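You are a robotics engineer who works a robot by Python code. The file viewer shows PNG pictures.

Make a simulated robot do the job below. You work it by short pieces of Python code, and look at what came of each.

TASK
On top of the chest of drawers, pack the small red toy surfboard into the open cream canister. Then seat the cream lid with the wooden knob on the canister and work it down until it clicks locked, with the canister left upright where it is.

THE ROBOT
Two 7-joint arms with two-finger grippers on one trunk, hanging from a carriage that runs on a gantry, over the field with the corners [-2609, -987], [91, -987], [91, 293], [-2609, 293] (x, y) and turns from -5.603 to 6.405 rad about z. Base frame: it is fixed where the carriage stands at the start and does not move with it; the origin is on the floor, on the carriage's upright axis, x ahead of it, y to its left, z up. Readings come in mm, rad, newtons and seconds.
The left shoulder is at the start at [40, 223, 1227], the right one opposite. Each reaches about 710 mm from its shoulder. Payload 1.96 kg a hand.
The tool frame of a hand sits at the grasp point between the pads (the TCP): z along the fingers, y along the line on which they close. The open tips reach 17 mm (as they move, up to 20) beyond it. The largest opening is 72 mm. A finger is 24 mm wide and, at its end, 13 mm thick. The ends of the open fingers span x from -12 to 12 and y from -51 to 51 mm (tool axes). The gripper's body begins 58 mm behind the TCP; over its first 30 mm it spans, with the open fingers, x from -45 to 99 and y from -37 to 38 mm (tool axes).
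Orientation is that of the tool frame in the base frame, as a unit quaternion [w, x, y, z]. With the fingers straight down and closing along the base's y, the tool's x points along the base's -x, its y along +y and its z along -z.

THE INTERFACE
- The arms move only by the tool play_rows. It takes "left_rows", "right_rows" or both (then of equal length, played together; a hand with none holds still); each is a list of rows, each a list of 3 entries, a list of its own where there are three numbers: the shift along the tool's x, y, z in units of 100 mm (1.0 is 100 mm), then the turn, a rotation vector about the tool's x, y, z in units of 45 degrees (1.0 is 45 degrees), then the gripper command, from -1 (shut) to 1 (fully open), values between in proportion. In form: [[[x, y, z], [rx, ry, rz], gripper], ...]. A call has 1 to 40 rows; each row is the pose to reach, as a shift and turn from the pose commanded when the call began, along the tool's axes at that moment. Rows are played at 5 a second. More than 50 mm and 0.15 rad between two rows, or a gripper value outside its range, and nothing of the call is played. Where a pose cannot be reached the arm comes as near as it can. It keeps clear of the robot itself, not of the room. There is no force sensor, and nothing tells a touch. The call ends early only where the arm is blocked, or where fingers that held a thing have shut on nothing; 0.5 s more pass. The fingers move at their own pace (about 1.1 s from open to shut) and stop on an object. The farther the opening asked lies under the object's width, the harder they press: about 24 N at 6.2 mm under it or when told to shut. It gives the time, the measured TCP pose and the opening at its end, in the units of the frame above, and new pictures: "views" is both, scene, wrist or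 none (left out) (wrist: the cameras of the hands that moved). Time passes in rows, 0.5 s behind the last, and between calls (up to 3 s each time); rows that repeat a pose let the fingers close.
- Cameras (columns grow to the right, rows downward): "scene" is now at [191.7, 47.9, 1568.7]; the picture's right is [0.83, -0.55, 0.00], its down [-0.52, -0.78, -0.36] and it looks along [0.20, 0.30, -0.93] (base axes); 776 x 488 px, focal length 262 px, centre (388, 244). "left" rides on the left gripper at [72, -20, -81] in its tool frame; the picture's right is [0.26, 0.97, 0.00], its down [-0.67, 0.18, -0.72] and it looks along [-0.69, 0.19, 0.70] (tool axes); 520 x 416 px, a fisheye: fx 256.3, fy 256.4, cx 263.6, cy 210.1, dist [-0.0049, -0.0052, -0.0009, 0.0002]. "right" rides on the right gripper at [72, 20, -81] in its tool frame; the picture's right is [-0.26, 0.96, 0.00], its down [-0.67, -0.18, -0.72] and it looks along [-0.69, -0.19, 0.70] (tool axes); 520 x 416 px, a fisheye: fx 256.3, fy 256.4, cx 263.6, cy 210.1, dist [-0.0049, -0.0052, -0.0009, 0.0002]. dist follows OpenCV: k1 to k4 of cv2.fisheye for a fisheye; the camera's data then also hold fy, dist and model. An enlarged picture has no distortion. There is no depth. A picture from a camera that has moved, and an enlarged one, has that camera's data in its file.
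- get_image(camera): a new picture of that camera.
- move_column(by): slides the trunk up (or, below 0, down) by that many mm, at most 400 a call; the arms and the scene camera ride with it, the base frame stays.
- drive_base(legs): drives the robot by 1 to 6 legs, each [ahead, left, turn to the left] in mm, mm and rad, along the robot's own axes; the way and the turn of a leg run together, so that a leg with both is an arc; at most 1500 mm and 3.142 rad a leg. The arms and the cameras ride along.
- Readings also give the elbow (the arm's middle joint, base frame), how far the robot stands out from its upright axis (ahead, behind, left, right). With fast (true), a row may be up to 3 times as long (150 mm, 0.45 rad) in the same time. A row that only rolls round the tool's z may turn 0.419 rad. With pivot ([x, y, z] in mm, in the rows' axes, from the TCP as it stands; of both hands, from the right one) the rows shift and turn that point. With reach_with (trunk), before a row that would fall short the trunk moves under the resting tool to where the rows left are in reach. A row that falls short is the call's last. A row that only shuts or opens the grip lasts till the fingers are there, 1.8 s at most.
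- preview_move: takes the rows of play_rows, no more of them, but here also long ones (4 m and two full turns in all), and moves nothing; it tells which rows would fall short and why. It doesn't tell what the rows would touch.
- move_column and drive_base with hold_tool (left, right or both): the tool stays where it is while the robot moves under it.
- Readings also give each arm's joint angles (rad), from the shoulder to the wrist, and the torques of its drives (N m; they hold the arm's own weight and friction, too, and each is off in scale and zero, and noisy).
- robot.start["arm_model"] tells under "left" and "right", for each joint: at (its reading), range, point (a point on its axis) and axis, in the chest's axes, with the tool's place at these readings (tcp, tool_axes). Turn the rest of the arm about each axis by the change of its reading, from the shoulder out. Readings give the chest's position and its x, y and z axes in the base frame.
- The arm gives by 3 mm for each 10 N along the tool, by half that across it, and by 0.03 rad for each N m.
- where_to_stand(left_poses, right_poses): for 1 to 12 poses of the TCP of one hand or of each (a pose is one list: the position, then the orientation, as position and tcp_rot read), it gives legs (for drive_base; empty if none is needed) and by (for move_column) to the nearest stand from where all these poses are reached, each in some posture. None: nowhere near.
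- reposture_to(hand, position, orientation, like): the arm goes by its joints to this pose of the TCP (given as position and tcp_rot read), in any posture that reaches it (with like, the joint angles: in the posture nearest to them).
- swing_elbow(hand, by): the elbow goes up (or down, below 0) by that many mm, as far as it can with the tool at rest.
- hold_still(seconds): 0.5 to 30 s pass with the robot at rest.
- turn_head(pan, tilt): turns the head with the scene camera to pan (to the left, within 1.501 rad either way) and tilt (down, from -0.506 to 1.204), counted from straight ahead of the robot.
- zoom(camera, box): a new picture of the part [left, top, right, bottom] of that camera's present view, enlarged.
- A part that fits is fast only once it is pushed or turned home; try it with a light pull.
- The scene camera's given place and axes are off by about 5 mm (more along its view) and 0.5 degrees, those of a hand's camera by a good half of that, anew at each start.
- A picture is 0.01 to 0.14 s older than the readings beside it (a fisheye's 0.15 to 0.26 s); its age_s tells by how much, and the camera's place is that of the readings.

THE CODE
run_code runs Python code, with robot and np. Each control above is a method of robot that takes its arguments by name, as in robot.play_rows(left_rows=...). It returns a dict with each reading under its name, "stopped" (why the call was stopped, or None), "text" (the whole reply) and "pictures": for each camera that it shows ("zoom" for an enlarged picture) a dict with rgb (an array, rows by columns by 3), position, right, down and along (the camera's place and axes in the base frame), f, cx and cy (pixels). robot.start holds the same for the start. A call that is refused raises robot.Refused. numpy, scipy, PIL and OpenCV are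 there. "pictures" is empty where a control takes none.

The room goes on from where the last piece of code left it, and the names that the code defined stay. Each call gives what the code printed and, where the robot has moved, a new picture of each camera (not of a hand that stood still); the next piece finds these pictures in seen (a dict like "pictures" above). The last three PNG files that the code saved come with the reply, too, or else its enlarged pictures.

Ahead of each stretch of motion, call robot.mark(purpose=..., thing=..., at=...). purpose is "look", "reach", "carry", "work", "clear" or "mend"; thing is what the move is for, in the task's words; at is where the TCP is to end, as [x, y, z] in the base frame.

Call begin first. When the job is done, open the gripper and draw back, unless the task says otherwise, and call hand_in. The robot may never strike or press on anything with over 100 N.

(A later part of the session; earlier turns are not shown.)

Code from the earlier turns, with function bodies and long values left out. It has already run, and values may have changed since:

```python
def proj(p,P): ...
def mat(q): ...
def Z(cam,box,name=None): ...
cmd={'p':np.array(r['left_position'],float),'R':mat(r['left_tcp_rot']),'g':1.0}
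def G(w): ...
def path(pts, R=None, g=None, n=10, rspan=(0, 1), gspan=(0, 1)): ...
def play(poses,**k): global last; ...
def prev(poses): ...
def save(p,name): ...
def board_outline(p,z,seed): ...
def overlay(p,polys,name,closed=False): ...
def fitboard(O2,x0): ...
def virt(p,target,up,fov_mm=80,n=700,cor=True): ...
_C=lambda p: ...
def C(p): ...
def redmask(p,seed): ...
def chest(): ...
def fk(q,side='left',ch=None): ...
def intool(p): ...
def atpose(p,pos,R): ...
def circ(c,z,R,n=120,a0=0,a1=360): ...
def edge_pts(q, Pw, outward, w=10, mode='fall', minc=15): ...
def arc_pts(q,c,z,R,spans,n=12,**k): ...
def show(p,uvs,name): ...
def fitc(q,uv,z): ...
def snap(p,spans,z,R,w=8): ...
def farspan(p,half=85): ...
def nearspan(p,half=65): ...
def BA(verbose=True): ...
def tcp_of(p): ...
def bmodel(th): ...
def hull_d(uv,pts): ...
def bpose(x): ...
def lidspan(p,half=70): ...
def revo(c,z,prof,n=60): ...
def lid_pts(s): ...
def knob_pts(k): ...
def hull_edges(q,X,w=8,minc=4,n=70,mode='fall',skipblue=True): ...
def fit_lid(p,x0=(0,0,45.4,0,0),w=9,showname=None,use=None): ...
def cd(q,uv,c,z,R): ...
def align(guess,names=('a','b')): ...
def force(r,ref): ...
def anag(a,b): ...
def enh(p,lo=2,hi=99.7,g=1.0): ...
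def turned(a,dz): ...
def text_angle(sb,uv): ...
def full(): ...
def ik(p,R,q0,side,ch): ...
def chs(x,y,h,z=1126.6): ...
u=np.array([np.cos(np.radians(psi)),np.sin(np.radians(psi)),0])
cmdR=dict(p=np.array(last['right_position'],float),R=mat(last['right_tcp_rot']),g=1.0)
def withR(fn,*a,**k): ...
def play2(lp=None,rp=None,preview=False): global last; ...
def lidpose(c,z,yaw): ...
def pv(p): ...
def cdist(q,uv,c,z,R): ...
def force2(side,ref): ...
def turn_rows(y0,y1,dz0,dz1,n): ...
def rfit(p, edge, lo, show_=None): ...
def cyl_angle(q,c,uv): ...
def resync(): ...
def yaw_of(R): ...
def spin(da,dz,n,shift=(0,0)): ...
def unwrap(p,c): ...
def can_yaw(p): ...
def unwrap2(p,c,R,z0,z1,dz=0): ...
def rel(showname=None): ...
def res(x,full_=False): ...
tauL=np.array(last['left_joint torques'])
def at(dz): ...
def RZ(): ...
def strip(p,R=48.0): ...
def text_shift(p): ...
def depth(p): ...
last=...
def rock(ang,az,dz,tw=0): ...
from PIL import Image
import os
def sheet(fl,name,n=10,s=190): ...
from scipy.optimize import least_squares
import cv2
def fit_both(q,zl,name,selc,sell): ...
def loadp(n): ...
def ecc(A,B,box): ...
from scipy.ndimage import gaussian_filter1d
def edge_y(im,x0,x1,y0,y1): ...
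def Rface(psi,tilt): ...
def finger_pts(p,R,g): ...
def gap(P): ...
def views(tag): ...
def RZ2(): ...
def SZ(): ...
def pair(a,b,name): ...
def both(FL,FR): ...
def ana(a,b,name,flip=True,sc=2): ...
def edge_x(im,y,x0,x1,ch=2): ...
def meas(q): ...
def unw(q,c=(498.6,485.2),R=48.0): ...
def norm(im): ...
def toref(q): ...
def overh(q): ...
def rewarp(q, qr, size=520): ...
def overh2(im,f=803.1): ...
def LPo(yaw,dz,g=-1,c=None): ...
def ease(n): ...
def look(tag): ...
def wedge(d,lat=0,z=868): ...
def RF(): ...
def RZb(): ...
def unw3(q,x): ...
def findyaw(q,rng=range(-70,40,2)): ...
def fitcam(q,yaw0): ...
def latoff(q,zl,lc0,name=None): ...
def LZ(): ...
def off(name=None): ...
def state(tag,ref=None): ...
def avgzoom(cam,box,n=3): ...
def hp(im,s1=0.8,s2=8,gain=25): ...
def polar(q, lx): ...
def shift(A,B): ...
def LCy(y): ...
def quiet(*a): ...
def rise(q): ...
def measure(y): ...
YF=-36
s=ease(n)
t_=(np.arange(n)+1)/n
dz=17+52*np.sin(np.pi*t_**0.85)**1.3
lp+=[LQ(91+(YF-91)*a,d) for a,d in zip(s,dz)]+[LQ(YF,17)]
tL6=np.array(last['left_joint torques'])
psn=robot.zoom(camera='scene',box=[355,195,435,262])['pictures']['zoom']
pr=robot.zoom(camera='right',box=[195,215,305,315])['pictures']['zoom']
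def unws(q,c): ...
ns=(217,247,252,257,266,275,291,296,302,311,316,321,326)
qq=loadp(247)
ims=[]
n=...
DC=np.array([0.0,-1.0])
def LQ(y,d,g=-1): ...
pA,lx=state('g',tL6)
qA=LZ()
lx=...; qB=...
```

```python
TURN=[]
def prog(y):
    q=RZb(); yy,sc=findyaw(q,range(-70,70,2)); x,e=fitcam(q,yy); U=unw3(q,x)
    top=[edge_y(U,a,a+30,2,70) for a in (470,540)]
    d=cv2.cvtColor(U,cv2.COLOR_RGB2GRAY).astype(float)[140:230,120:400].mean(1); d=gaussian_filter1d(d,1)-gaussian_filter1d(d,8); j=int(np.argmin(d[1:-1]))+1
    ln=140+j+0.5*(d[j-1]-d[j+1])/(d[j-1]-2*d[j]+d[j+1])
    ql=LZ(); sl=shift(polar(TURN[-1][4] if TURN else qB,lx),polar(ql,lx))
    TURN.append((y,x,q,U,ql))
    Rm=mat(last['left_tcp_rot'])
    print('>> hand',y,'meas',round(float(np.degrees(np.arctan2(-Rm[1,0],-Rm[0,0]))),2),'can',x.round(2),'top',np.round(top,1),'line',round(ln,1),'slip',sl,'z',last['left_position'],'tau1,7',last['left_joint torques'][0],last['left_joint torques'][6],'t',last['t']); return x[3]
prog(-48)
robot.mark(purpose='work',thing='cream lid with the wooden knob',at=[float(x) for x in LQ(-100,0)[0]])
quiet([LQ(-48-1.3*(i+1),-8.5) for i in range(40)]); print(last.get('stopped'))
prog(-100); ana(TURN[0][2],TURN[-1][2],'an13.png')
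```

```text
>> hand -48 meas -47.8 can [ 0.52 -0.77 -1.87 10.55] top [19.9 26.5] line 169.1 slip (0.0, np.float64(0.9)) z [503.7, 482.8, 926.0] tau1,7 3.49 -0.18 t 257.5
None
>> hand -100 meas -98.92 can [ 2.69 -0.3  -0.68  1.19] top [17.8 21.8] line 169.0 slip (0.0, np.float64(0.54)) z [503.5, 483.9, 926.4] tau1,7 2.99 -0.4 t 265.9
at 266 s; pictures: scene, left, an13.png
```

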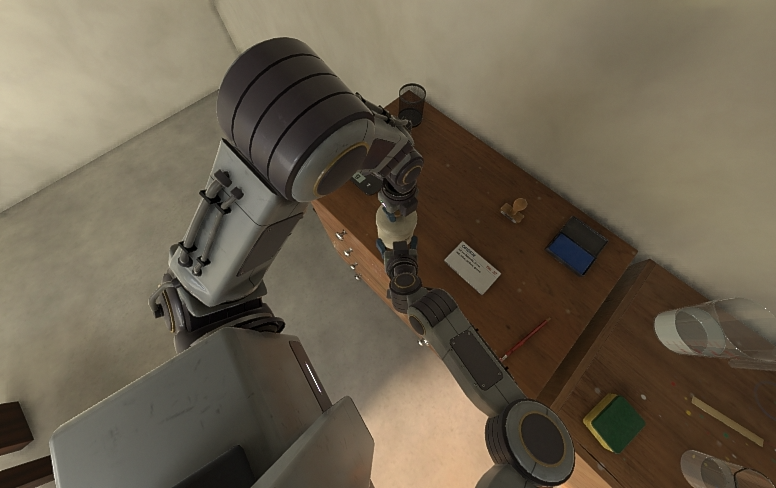

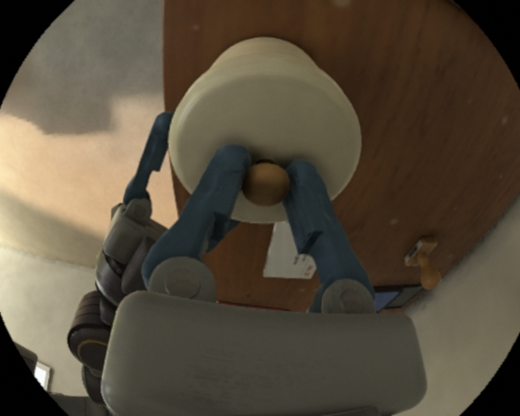

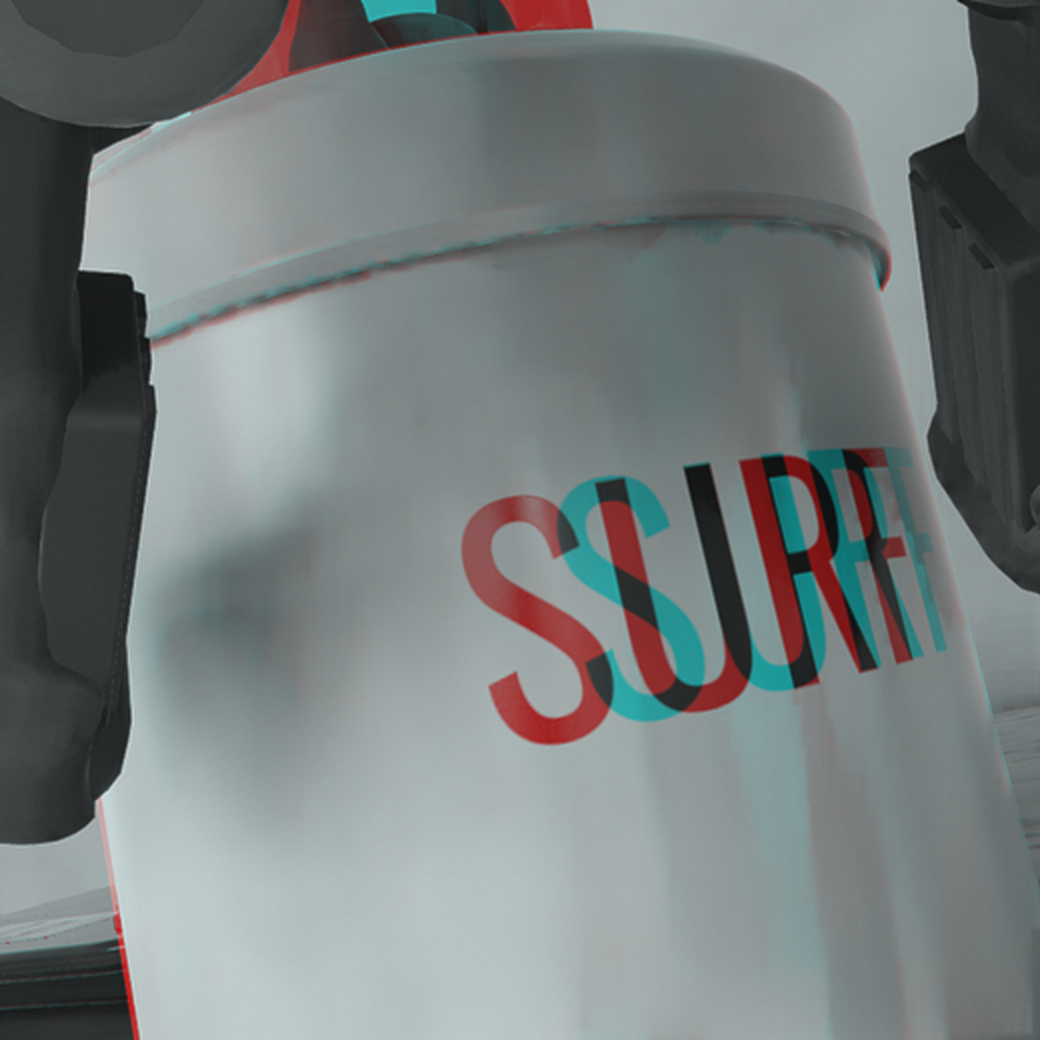

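```python
q=loadp(476); im=q['rgb'].astype(np.float32)
crop=(im[300:450,80:230]/255)**0.5*255
W=Image.new('RGB',(1800,900))
W.paste(Image.fromarray(crop.astype(np.uint8)).resize((900,900),Image.BICUBIC),(0,0))
q2_=loadp(338); crop=(q2_['rgb'][170:320,30:180].astype(np.float32)/255)**0.5*255
W.paste(Image.fromarray(crop.astype(np.uint8)).resize((900,900),Image.BICUBIC),(900,0)); W.save('inside1.png')
```

```text
at 266 s; pictures: inside1.png
```

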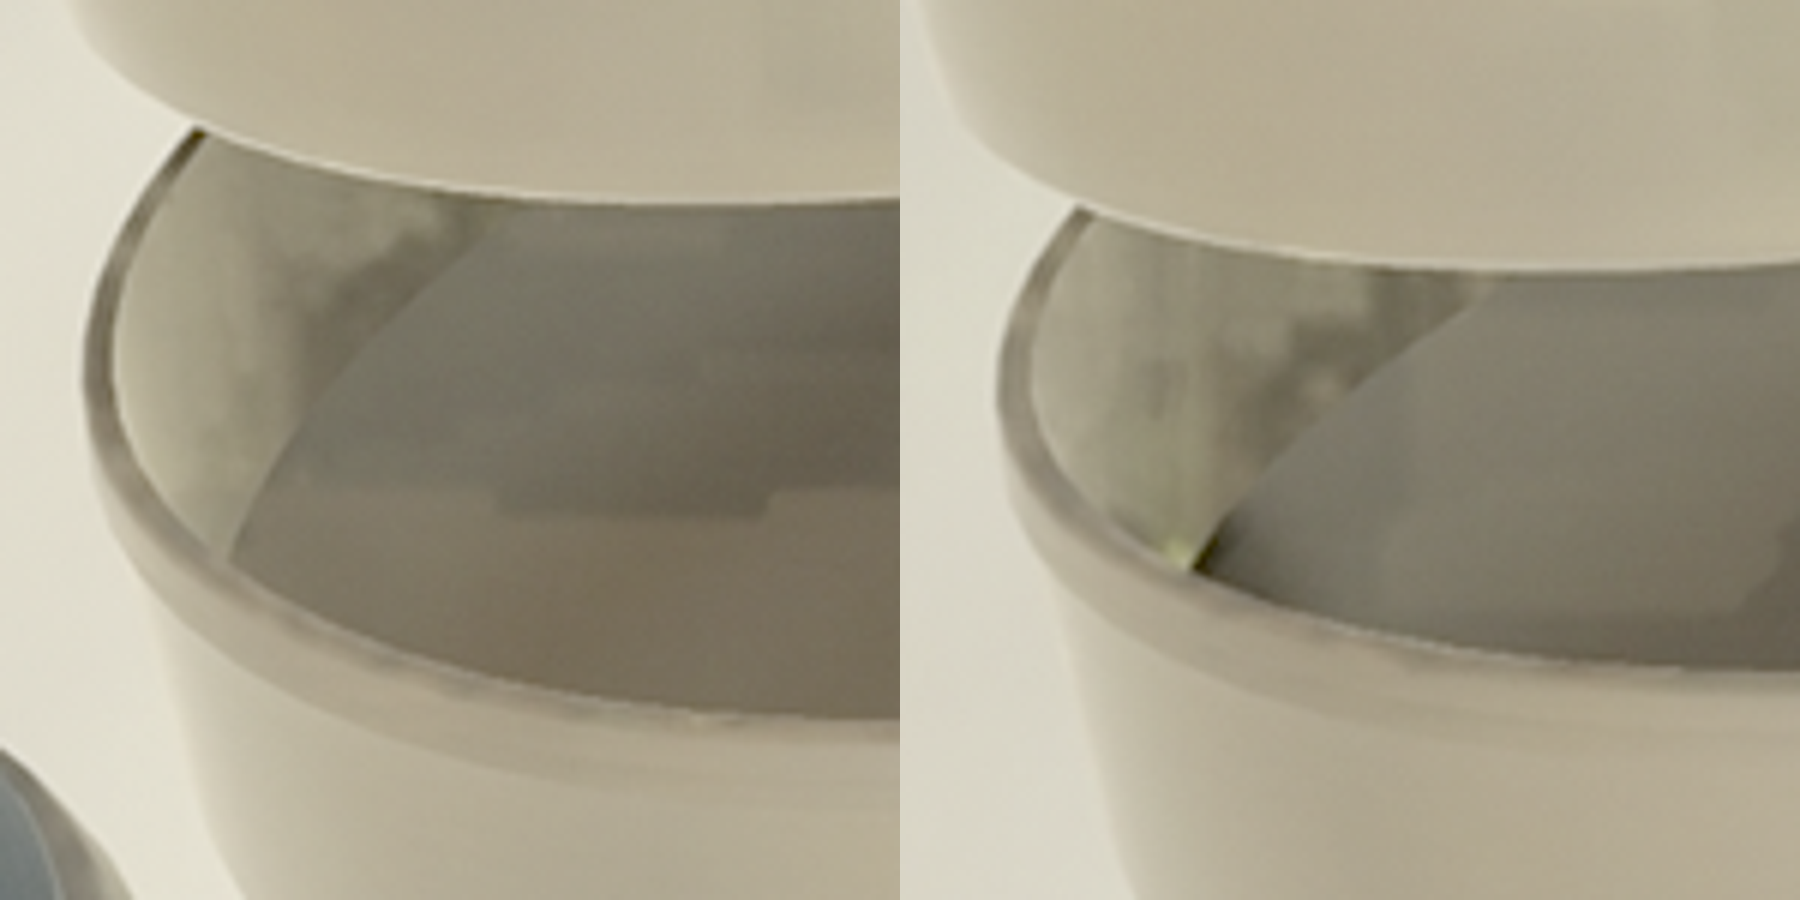

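```python
def cd2(q,uv,c,z,R):
    P=proj(q,circ(c,z,R,n=1441)); from scipy.spatial import cKDTree
    _,j=cKDTree(P).query(uv); j=np.clip(j,1,1439); t=P[j+1]-P[j-1]; t/=np.linalg.norm(t,axis=1)[:,None]
    d=uv-P[j]; return d[:,0]*t[:,1]-d[:,1]*t[:,0]
def topx(pts,x0,y0,xo=0): return (np.array(pts,float)-[xo,0]+0.5)/6-0.5+[x0,y0]
for q_,inner,junc,extra in ((q,topx([(205,135),(160,205),(128,275),(115,345),(125,420),(165,495),(228,562),(300,608),(400,650),(550,690),(700,712),(880,719)],80,300),topx([(490,232),(420,290),(365,345),(320,400),(280,458),(250,510),(230,555)],80,300),[(300,414),(345,403.5)]),
                      (q2_,topx([(1095,218),(1055,280),(1033,345),(1035,410),(1065,475),(1120,530),(1190,572),(1300,612),(1450,645),(1600,663),(1780,670)],30,170,900),topx([(1475,305),(1400,355),(1330,415),(1270,470),(1225,522),(1195,565)],30,170,900),[])):
    if extra: inner=np.r_[inner,extra]
    a=least_squares(lambda x:cd2(q_,inner,x[:2],x[2],48.8),[498,485,910.]); print(a.x,np.abs(a.fun).mean())
    b=least_squares(lambda x:cd2(q_,junc,a.x[:2],a.x[2]+x[0],48.8),[14.]); print(' R fixed: h',b.x,np.abs(b.fun).mean())
    b=least_squares(lambda x:cd2(q_,junc,a.x[:2],a.x[2]+x[0],x[1]),[14.,48.5]); print(' free: h,R',b.x,np.abs(b.fun).mean())
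zs_=[f for f in sorted(os.listdir('pics'),key=lambda s:int(s.split('_')[0])) if f.endswith('zoom.png') and int(f.split('_')[0])<200]
sheet(zs_[:30]+zs_[-30:],'early.png')
```

```text
[502.45 484.62 915.17] 0.43996810582701995
 R fixed: h [14.628] 0.85255455214791
 free: h,R [13.715 47.791] 0.30449848232284454
[501.044 488.872 911.222] 0.0696301416474738
 R fixed: h [14.942] 0.3904465120510068
 free: h,R [14.479 48.136] 0.12573502732018202
at 266 s; pictures: early.png
```

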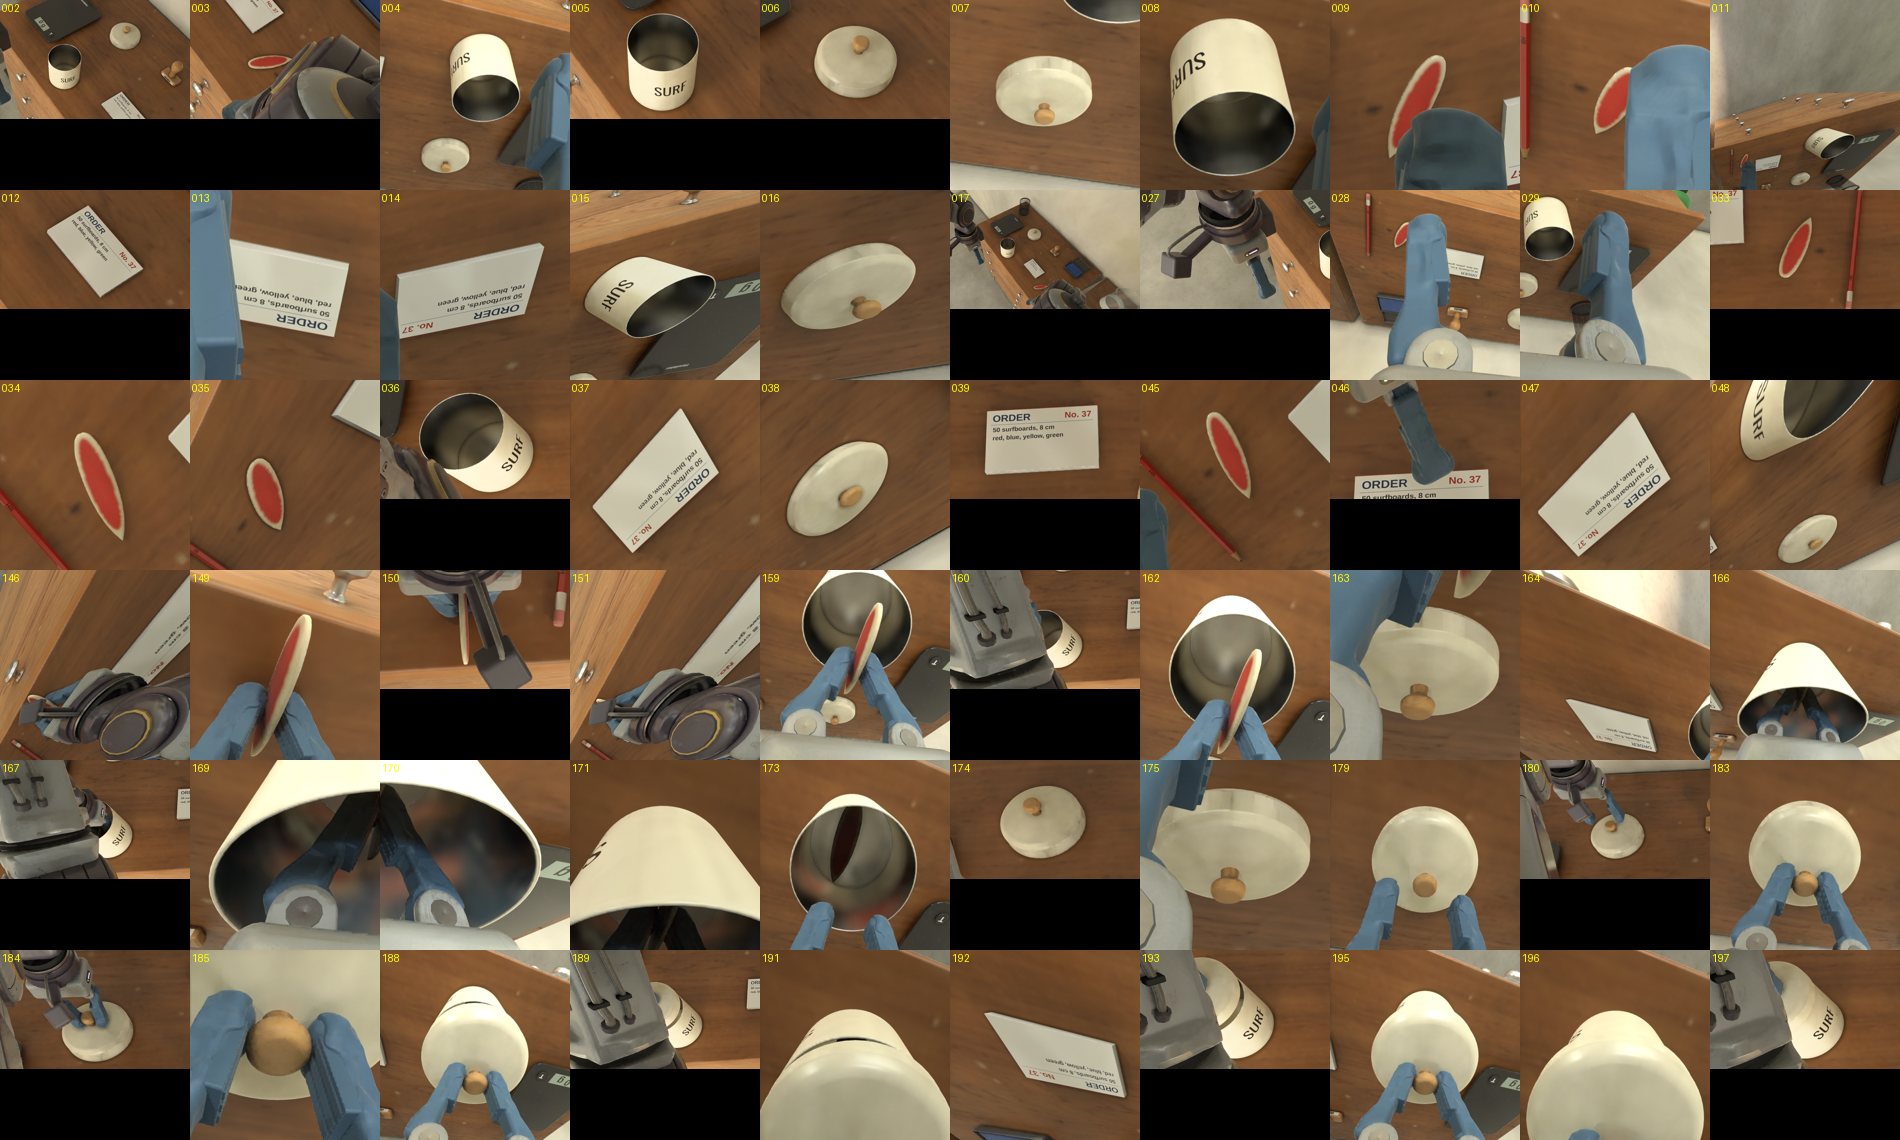

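```python
DC=np.array([0.3,-0.7])
robot.mark(purpose='work',thing='cream lid with the wooden knob',at=[float(x) for x in LQ(-99,4)[0]])
r=play2([LQ(-99,-6),LQ(-99,-2),LQ(-99,0.5),LQ(-99,2),LQ(-99,4),LQ(-99,4),LQ(-99,4)]); print(last.get('stopped'))
pC,lx=state('i',tL6); ana(TURN[-1][2],pC,'an14.png')
```

```text
left cmd [501.727 482.573 930.771] meas [501.2, 483.2, 931.2] fk [501.731 483.228 931.137] rot err [-0.179 -0.101  0.24 ] w 16.5
  q [2.492, -0.099, -0.344, 1.99, -0.33, -0.525, -1.583] tau [10.15, -1.28, -1.5, -3.62, -0.02, -0.05, -0.05] elbow [339.8, 436.6, 1316.4]
right cmd [466.847 441.868 859.   ] meas [465.5, 442.2, 858.5] fk [465.941 441.678 859.294] rot err [0.007 0.175 0.083] w 71.4
  q [1.283, -0.182, 1.325, 1.419, 0.34, 0.579, -1.471] tau [10.33, -2.28, 6.38, 1.16, -1.47, 0.05, 0.01] elbow [330.9, 80.1, 1049.1]
view 127 t 267.3 chest [84.2, 279.8, 1125.6]
None
F [-0.346 -2.282  0.747] [-1.242 -1.11   1.182]
can yaw 2 0.79 [ 1.36  0.99 -0.16  1.34] 0.225
[503.3 483.4 930.1] dir    8 lateral -0.33 along -0.26 res 0.60 0.21 can [504.1 485.1]
lid base centre in tool [ 0.932  0.612 44.026] tilt deg [-0.019 -0.101] rms px 0.20586413664989323 41 11
at 267 s; pictures: scene, left, st_i.png, an14.png
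```

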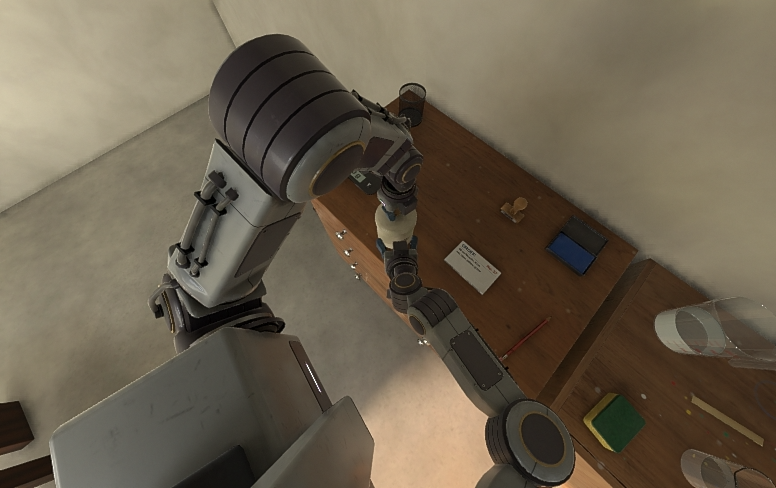

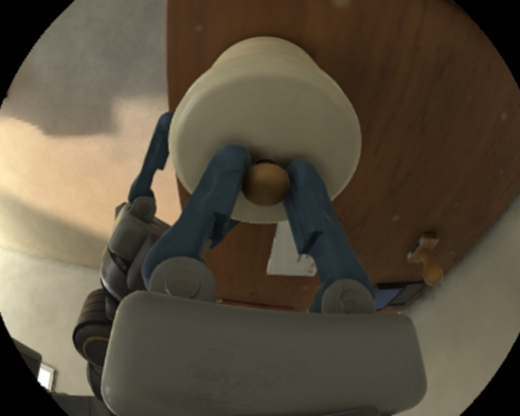

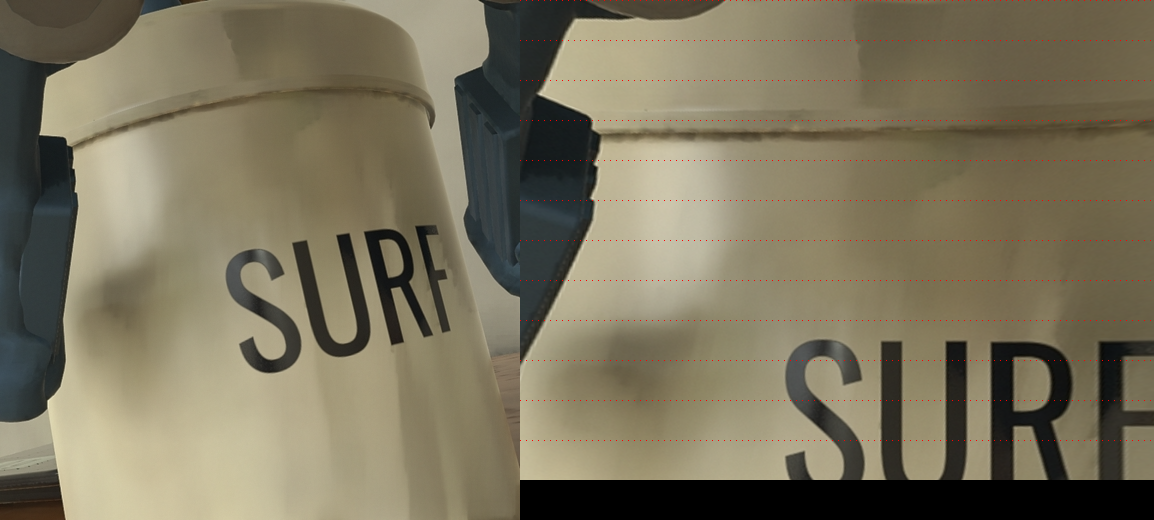

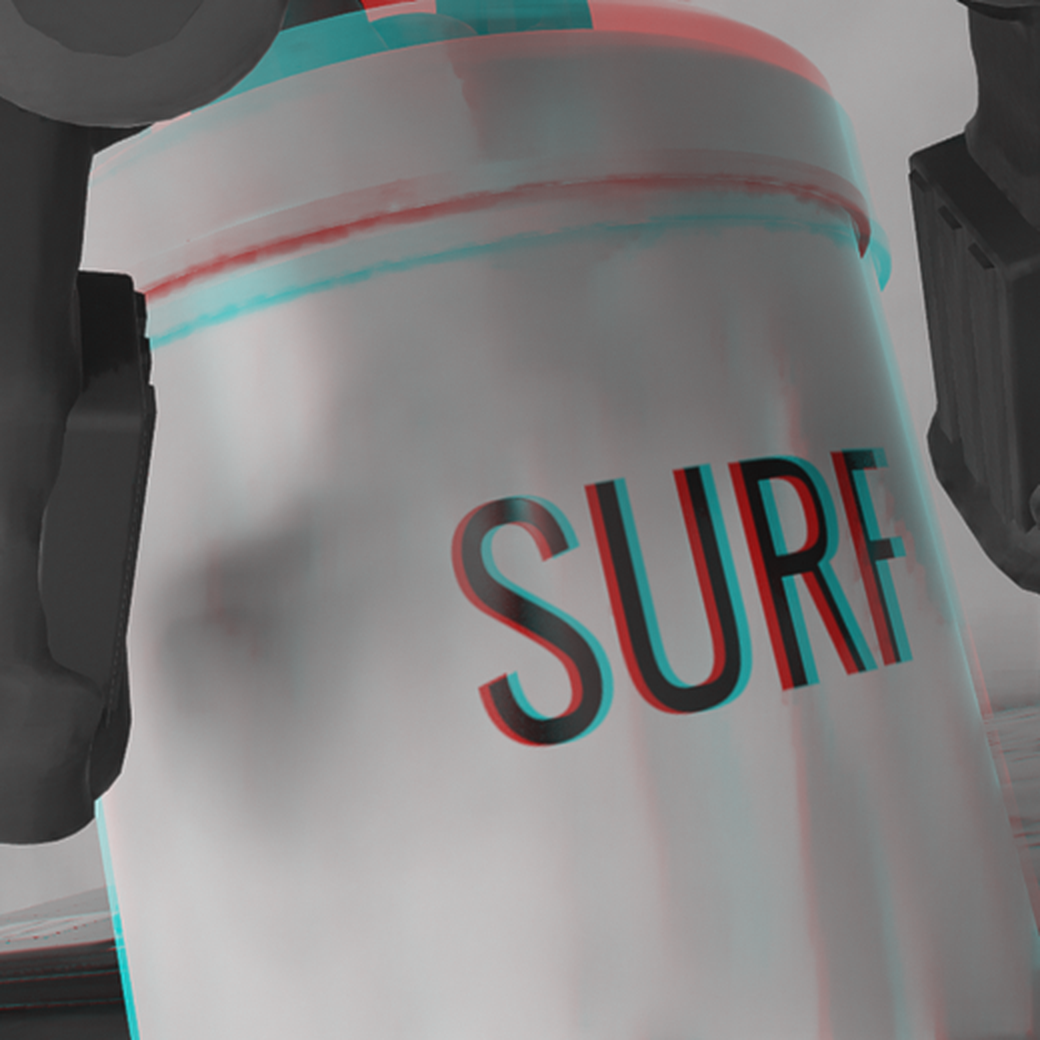

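```python
YF=-45; DC=np.array([0.2,-0.8])
n=9; s=ease(n); dz=[27,38,47,52,51,44,33,23,17]
lp=[LQ(-99,9),LQ(-99,17)]+[LQ(-99+(YF+99)*a,d) for a,d in zip(s,dz)]+[LQ(YF,17)]
robot.mark(purpose='mend',thing='cream lid with the wooden knob',at=[float(x) for x in lp[-1][0]])
r=play2(lp); print(last.get('stopped'))
pD,lx=state('j',tL6); tL7=np.array(last['left_joint torques'])
pr=robot.zoom(camera='right',box=[195,215,305,315])['pictures']['zoom']
Image.fromarray(pr['rgb'][::-1,::-1]).resize((1040,1040),Image.LANCZOS).save('rz6.png')
```

```text
left cmd [502.403 482.702 943.548] meas [502.9, 482.3, 942.6] fk [501.773 483.421 943.457] rot err [ 0.019  0.069 -0.028] w 16.5
  q [2.56, -0.002, -0.241, 1.993, -0.161, -0.578, -0.707] tau [9.47, -1.32, -0.51, -4.04, 0.05, -0.01, -0.06] elbow [329.7, 466.3, 1326.1]
right cmd [466.847 441.868 859.   ] meas [465.5, 442.2, 858.2] fk [465.904 441.786 859.468] rot err [-0.043  0.04   0.012] w 71.4
  q [1.283, -0.182, 1.325, 1.419, 0.339, 0.579, -1.471] tau [10.69, -2.32, 6.51, 1.36, -1.46, 0.08, 0.03] elbow [330.9, 80.1, 1049.1]
view 128 t 270.0 chest [84.1, 279.8, 1125.6]
None
F [-2.282 -0.373  3.941] [-0.393  0.022 -0.123]
can yaw 2 0.79 [ 1.15  0.87 -0.16  1.36] 0.224
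[502.4 483.  941. ] dir   61 lateral -0.23 along -1.08 res 0.59 0.10 can [501.9 484. ]
lid base centre in tool [ 0.89   0.648 44.071] tilt deg [-0.012 -0.138] rms px 0.19594755262471608 48 11
at 270 s; pictures: scene, left, st_j.png, rz6.png
```

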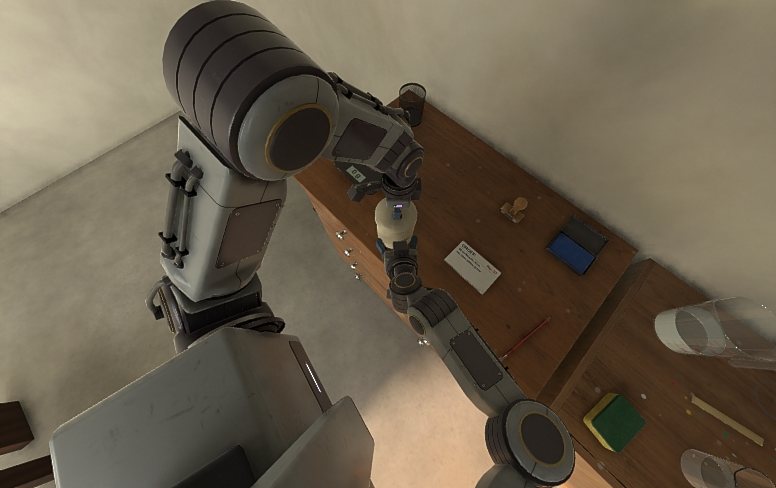

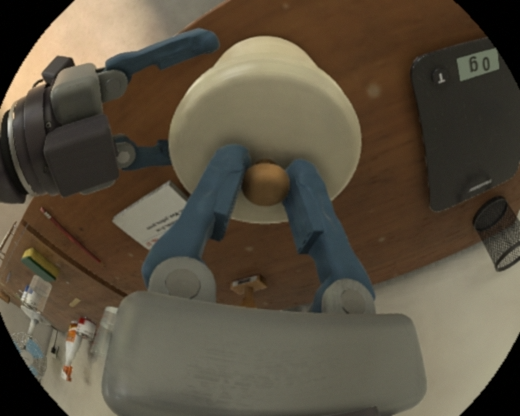

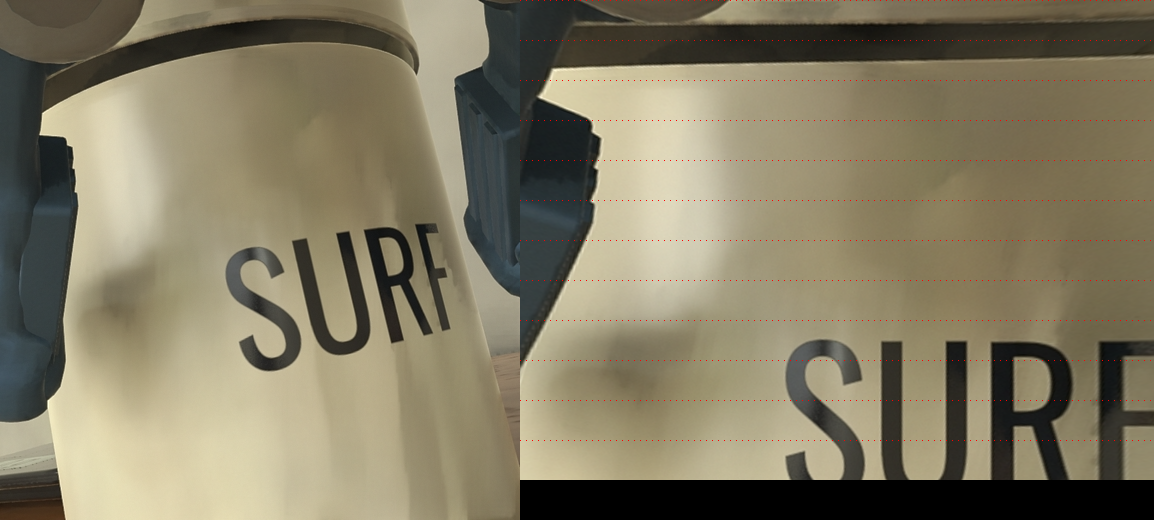

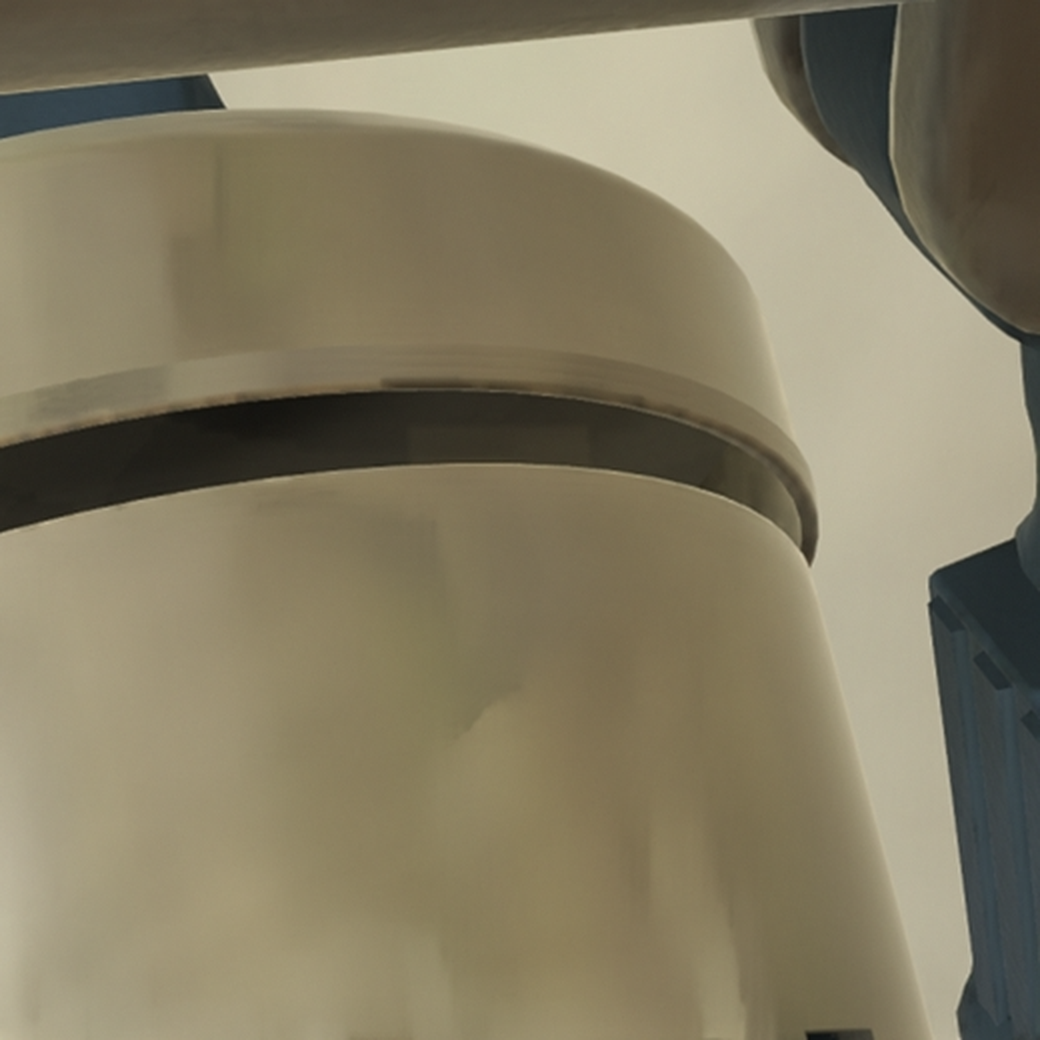

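```python
DC=DC+np.array([0.8,-0.25])
robot.mark(purpose='work',thing='cream lid with the wooden knob',at=[float(x) for x in LQ(YF,0)[0]])
r=play2([LQ(YF,d) for d in (15.5,14,12.5,11,8.5,5.5,2.5,0.5,-1.5,-4.5,-7.5,-9.5,-10.5,-10.5,-10.5,-10.5)]); print(last.get('stopped'))
pE,lx=state('k',tL7)
```

```text
left cmd [503.203 482.452 916.048] meas [503.6, 483.9, 925.2] fk [502.675 482.402 926.893] rot err [ 0.019  0.069 -0.028] w 16.5
  q [2.508, 0.003, -0.232, 1.988, -0.159, -0.529, -0.703] tau [0.17, -0.46, -0.28, -1.48, 0.55, 1.35, -0.05] elbow [337.9, 464.5, 1317.1]
right cmd [466.847 441.868 859.   ] meas [465.6, 443.2, 858.8] fk [466.508 442.282 858.644] rot err [0.007 0.175 0.083] w 71.4
  q [1.281, -0.182, 1.323, 1.417, 0.337, 0.578, -1.473] tau [11.13, -2.04, 6.49, 1.47, -1.39, 0.1, 0.04] elbow [330.9, 80.1, 1049.1]
view 129 t 273.3 chest [84.6, 280.4, 1125.7]
None
F [-6.905 -1.466 31.904] [ 0.628  2.041 -1.544]
can yaw 2 0.74 [ 0.47  0.48 -0.11  1.29] 0.21
[503.8 483.2 924.6] dir   60 lateral  0.30 along -0.12 res 0.59 0.20 can [502.2 484.2]
lid base centre in tool [ 0.874  0.684 44.065] tilt deg [-0.019 -0.103] rms px 0.15965127867895035 47 11
at 273 s; pictures: scene, left, st_k.png
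```

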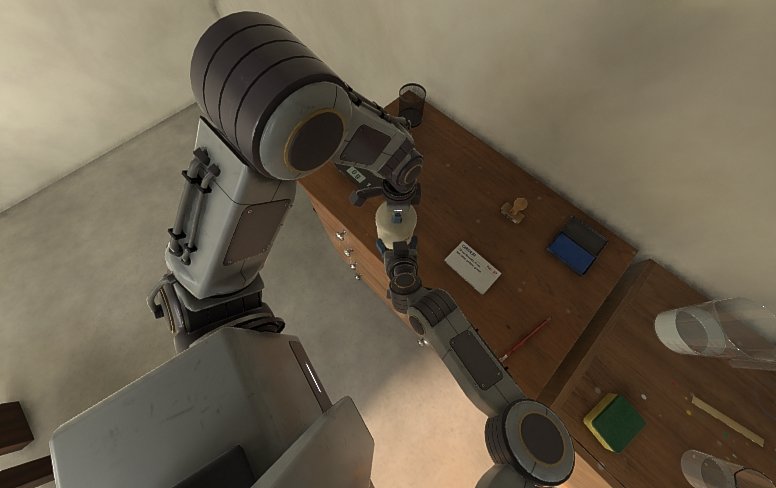

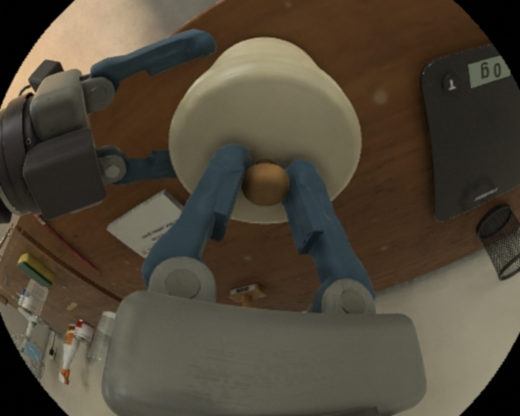

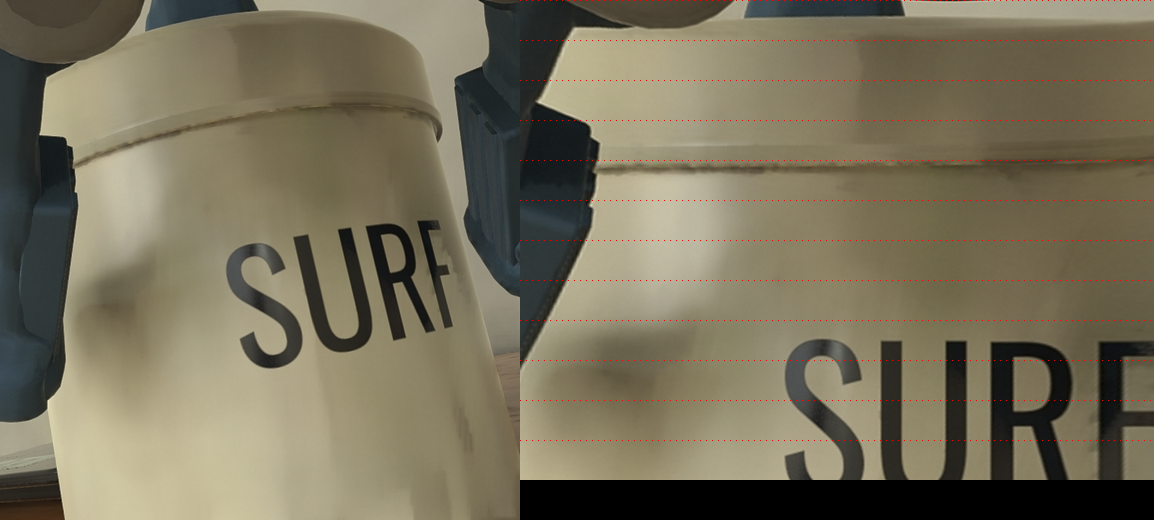

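```python
g=G(38)
r=play2([LQ(YF,-6.5),LQ(YF,-3.5),LQ(YF,-3.5,g),LQ(YF,-6,g),LQ(YF,-9,g),LQ(YF,-9,g),LQ(YF,-9,g)]); print(last.get('stopped')); print(force2('left',tL7))
if not last.get('stopped') and last['left_gripper_width']>30:
    robot.mark(purpose='clear',thing='cream lid with the wooden knob',at=[float(x) for x in LQ(YF,45)[0]])
    r=play2([LQ(YF,d,g) for d in (-5,-1,4,14,30,45)]); print(last.get('stopped'))
pF=RZb(); yy,sc=findyaw(pF); x,e=fitcam(pF,yy); print(x.round(2))
yy,sc=findyaw(pE); xE,e=fitcam(pE,yy)
W=np.concatenate([unw3(pE,xE),unw3(pF,x)],1).copy()
for yy in range(0,480,40): W[yy,::6]=(255,0,0)
Image.fromarray(W).save('fin1.png'); print(overh2(RZ()['rgb']))
```

```text
left cmd [503.203 482.452 917.548] meas [507.4, 486.8, 926.7] fk [506.789 486.85  926.537] rot err [-0.404  0.244 -0.028] w 36.6
  q [2.499, 0.017, -0.239, 1.97, -0.162, -0.543, -0.712] tau [1.98, -0.45, 1.78, 0.24, -0.91, 0.05, -0.07] elbow [340.8, 469.5, 1316.9]
right cmd [466.847 441.868 859.   ] meas [468.4, 444.2, 858.5] fk [468.575 443.827 859.336] rot err [0.024 0.013 0.195] w 71.4
  q [1.283, -0.182, 1.323, 1.417, 0.337, 0.578, -1.473] tau [10.61, -2.34, 6.51, 1.45, -1.45, 0.06, 0.03] elbow [330.9, 80.1, 1049.1]
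view 130 t 275.4 chest [85.9, 281.8, 1125.3]
None
[ 1.588  4.191 22.182]
left cmd [503.203 482.452 971.548] meas [502.4, 482.5, 969.4] fk [502.574 482.46  969.17 ] rot err [-0.025 -0.037  0.078] w 37.7
  q [2.639, -0.012, -0.246, 1.991, -0.166, -0.658, -0.702] tau [9.93, -1.11, -0.63, -4.35, -0.08, -0.14, -0.07] elbow [312.0, 467.3, 1339.6]
right cmd [466.847 441.868 859.   ] meas [466.4, 440.7, 858.3] fk [466.404 441.786 857.968] rot err [-0.067  0.083  0.31 ] w 71.4
  q [1.283, -0.182, 1.325, 1.419, 0.339, 0.579, -1.471] tau [10.67, -2.49, 6.52, 1.31, -1.46, 0.1, 0.04] elbow [330.9, 80.1, 1049.1]
view 131 t 277.2 chest [84.6, 279.8, 1124.1]
None
[ 1.7   0.67 -1.18  1.4 ]
(np.float64(2.1), np.int64(345), np.float64(0.259), np.float64(50.8), np.float64(0.11))
at 277 s; pictures: scene, left, fin1.png
```

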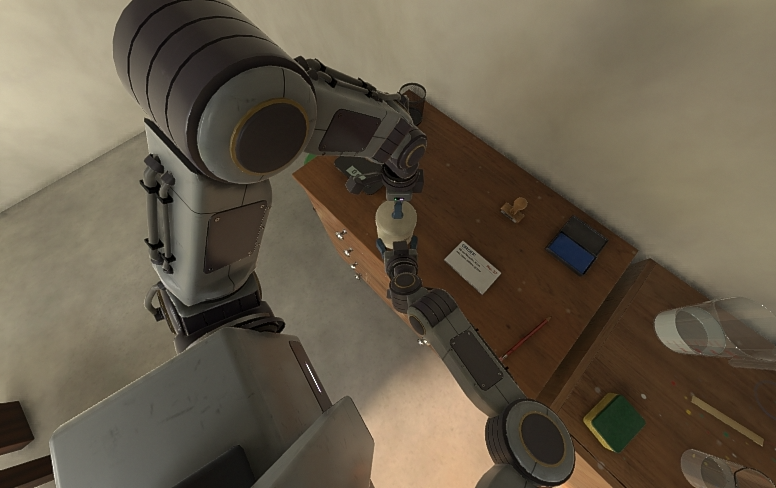

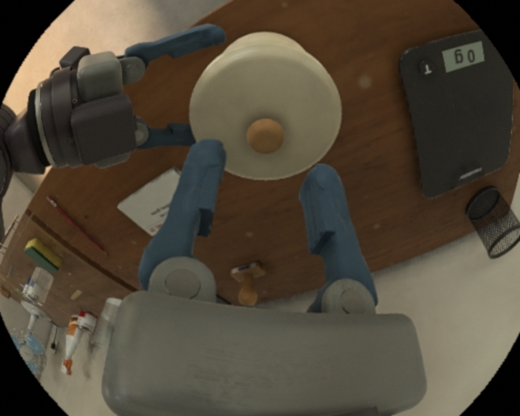

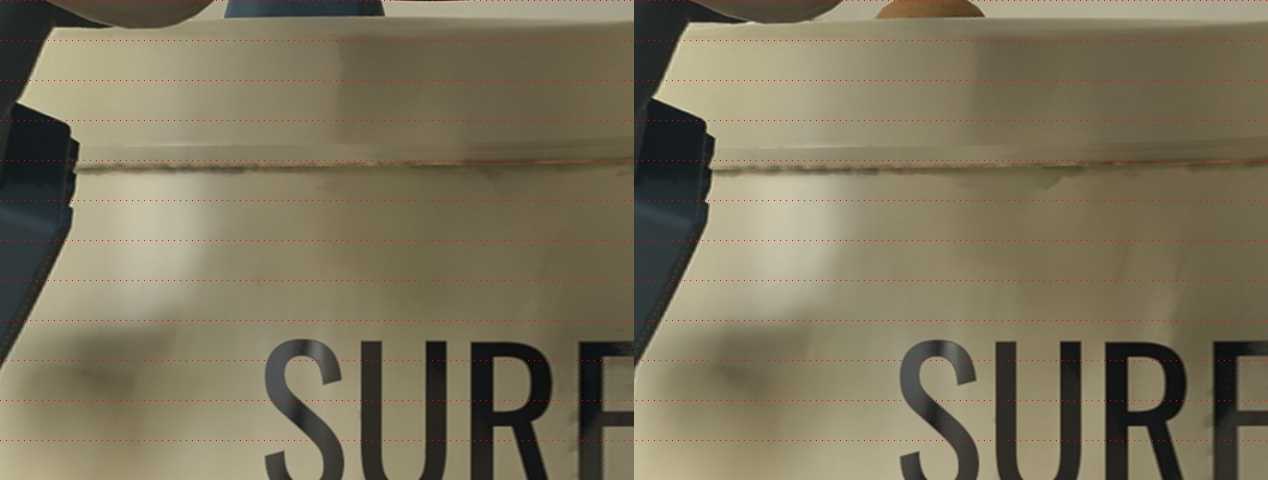

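```python
pz=Z('left',[170,15,360,200])
lf=fit_lid(pz,x0=(0.8,0.6,88,0,0),w=12)
lf=lf if isinstance(lf,np.ndarray) else np.array(lf); print(lf)
```

```text
lid base centre in tool [ 1.22   1.091 87.276] tilt deg [-0.096 -0.072] rms px 0.2196680450054771 62 23
[ 1.22   1.091 87.276 -0.002 -0.001]
at 277 s; pictures: 731_zoom.png
```

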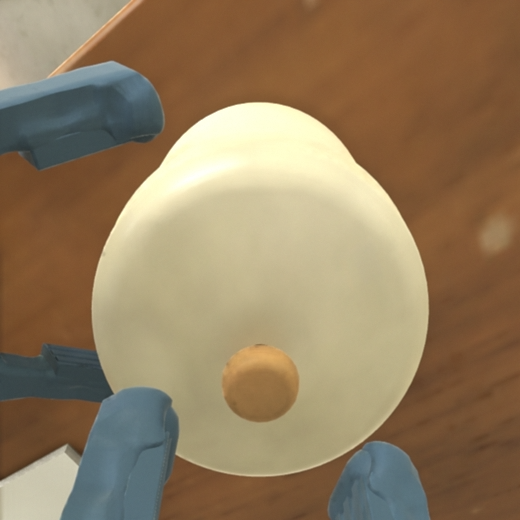

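```python
Rk=Rface(YF,0); kxy=cmd['p'][:2]+np.array([-0.9,1.1])
K=lambda z,g=-1:(np.r_[kxy,z],Rk,g)
robot.mark(purpose='work',thing='cream lid with the wooden knob',at=[float(kxy[0]),float(kxy[1]),945.0])
r=play2([K(z) for z in (969,966,962,958,954,950.5,947.5,945,942.5,940.5,940.5,940.5)]); print(last.get('stopped')); print(force2('left',tL7))
pG=RZb(); ana(pF,pG,'an15.png')
if not last.get('stopped'):
    lp=[K(943),K(946),K(950)]
    sv=dict(cmd); cmd.update(p=lp[-1][0])
    endL=np.array([455.,505.,1040.]); lp+=path([np.r_[kxy,1015],endL],Rk,1,n=9,gspan=(0.2,0.9)); cmd.update(sv)
    endR=cmdR['p']-u*115+np.array([25,-25,75])
    rp=withR(path,[cmdR['p']-u*60+[0,0,15],endR],cmdR['R'],1,n=12)
    if play2(lp,rp,preview=True):
        robot.mark(purpose='clear',thing='cream lid with the wooden knob',at=[float(x) for x in endL])
        r=play2(lp,rp); print(last.get('stopped'))
```

```text
left cmd [502.303 483.552 940.5  ] meas [501.8, 484.5, 943.0] fk [502.549 483.899 941.628] rot err [-0.168  0.194  0.078] w 0.1
  q [2.559, 0.0, -0.243, 1.993, -0.162, -0.574, -0.709] tau [8.23, -0.83, -1.18, -3.67, 0.33, 0.34, -0.08] elbow [330.7, 465.4, 1326.8]
right cmd [466.847 441.868 859.   ] meas [466.3, 440.6, 858.0] fk [466.837 441.216 857.466] rot err [-0.041  0.153  0.175] w 71.4
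  q [1.283, -0.182, 1.323, 1.417, 0.337, 0.579, -1.471] tau [10.38, -2.47, 6.48, 1.29, -1.45, 0.08, 0.06] elbow [330.9, 80.1, 1049.1]
view 132 t 279.6 chest [84.4, 279.7, 1124.2]
None
[-1.325 -1.876  4.472]
every row is in reach
left cmd [ 455.  505. 1040.] meas [453.2, 504.0, 1038.3] fk [ 454.844  503.551 1039.316] rot err [-0.026 -0.361 -0.028] w 71.9
  q [2.96, -0.065, -0.335, 2.159, -0.178, -0.819, -0.784] tau [7.15, -2.28, -0.75, -4.64, 0.02, -0.16, -0.1] elbow [234.6, 469.5, 1374.4]
right cmd [417.926 328.772 934.   ] meas [418.1, 328.5, 934.0] fk [418.539 328.792 934.419] rot err [-0.067  0.083  0.31 ] w 71.4
  q [1.464, 0.271, 1.468, 2.096, 0.616, 0.698, -1.218] tau [10.75, 0.29, 6.71, 1.04, -1.24, 0.19, 0.06] elbow [326.2, -37.1, 1094.3]
view 133 t 282.4 chest [85.0, 279.2, 1123.9]
None
at 282 s; pictures: scene, right, left, an15.png
```

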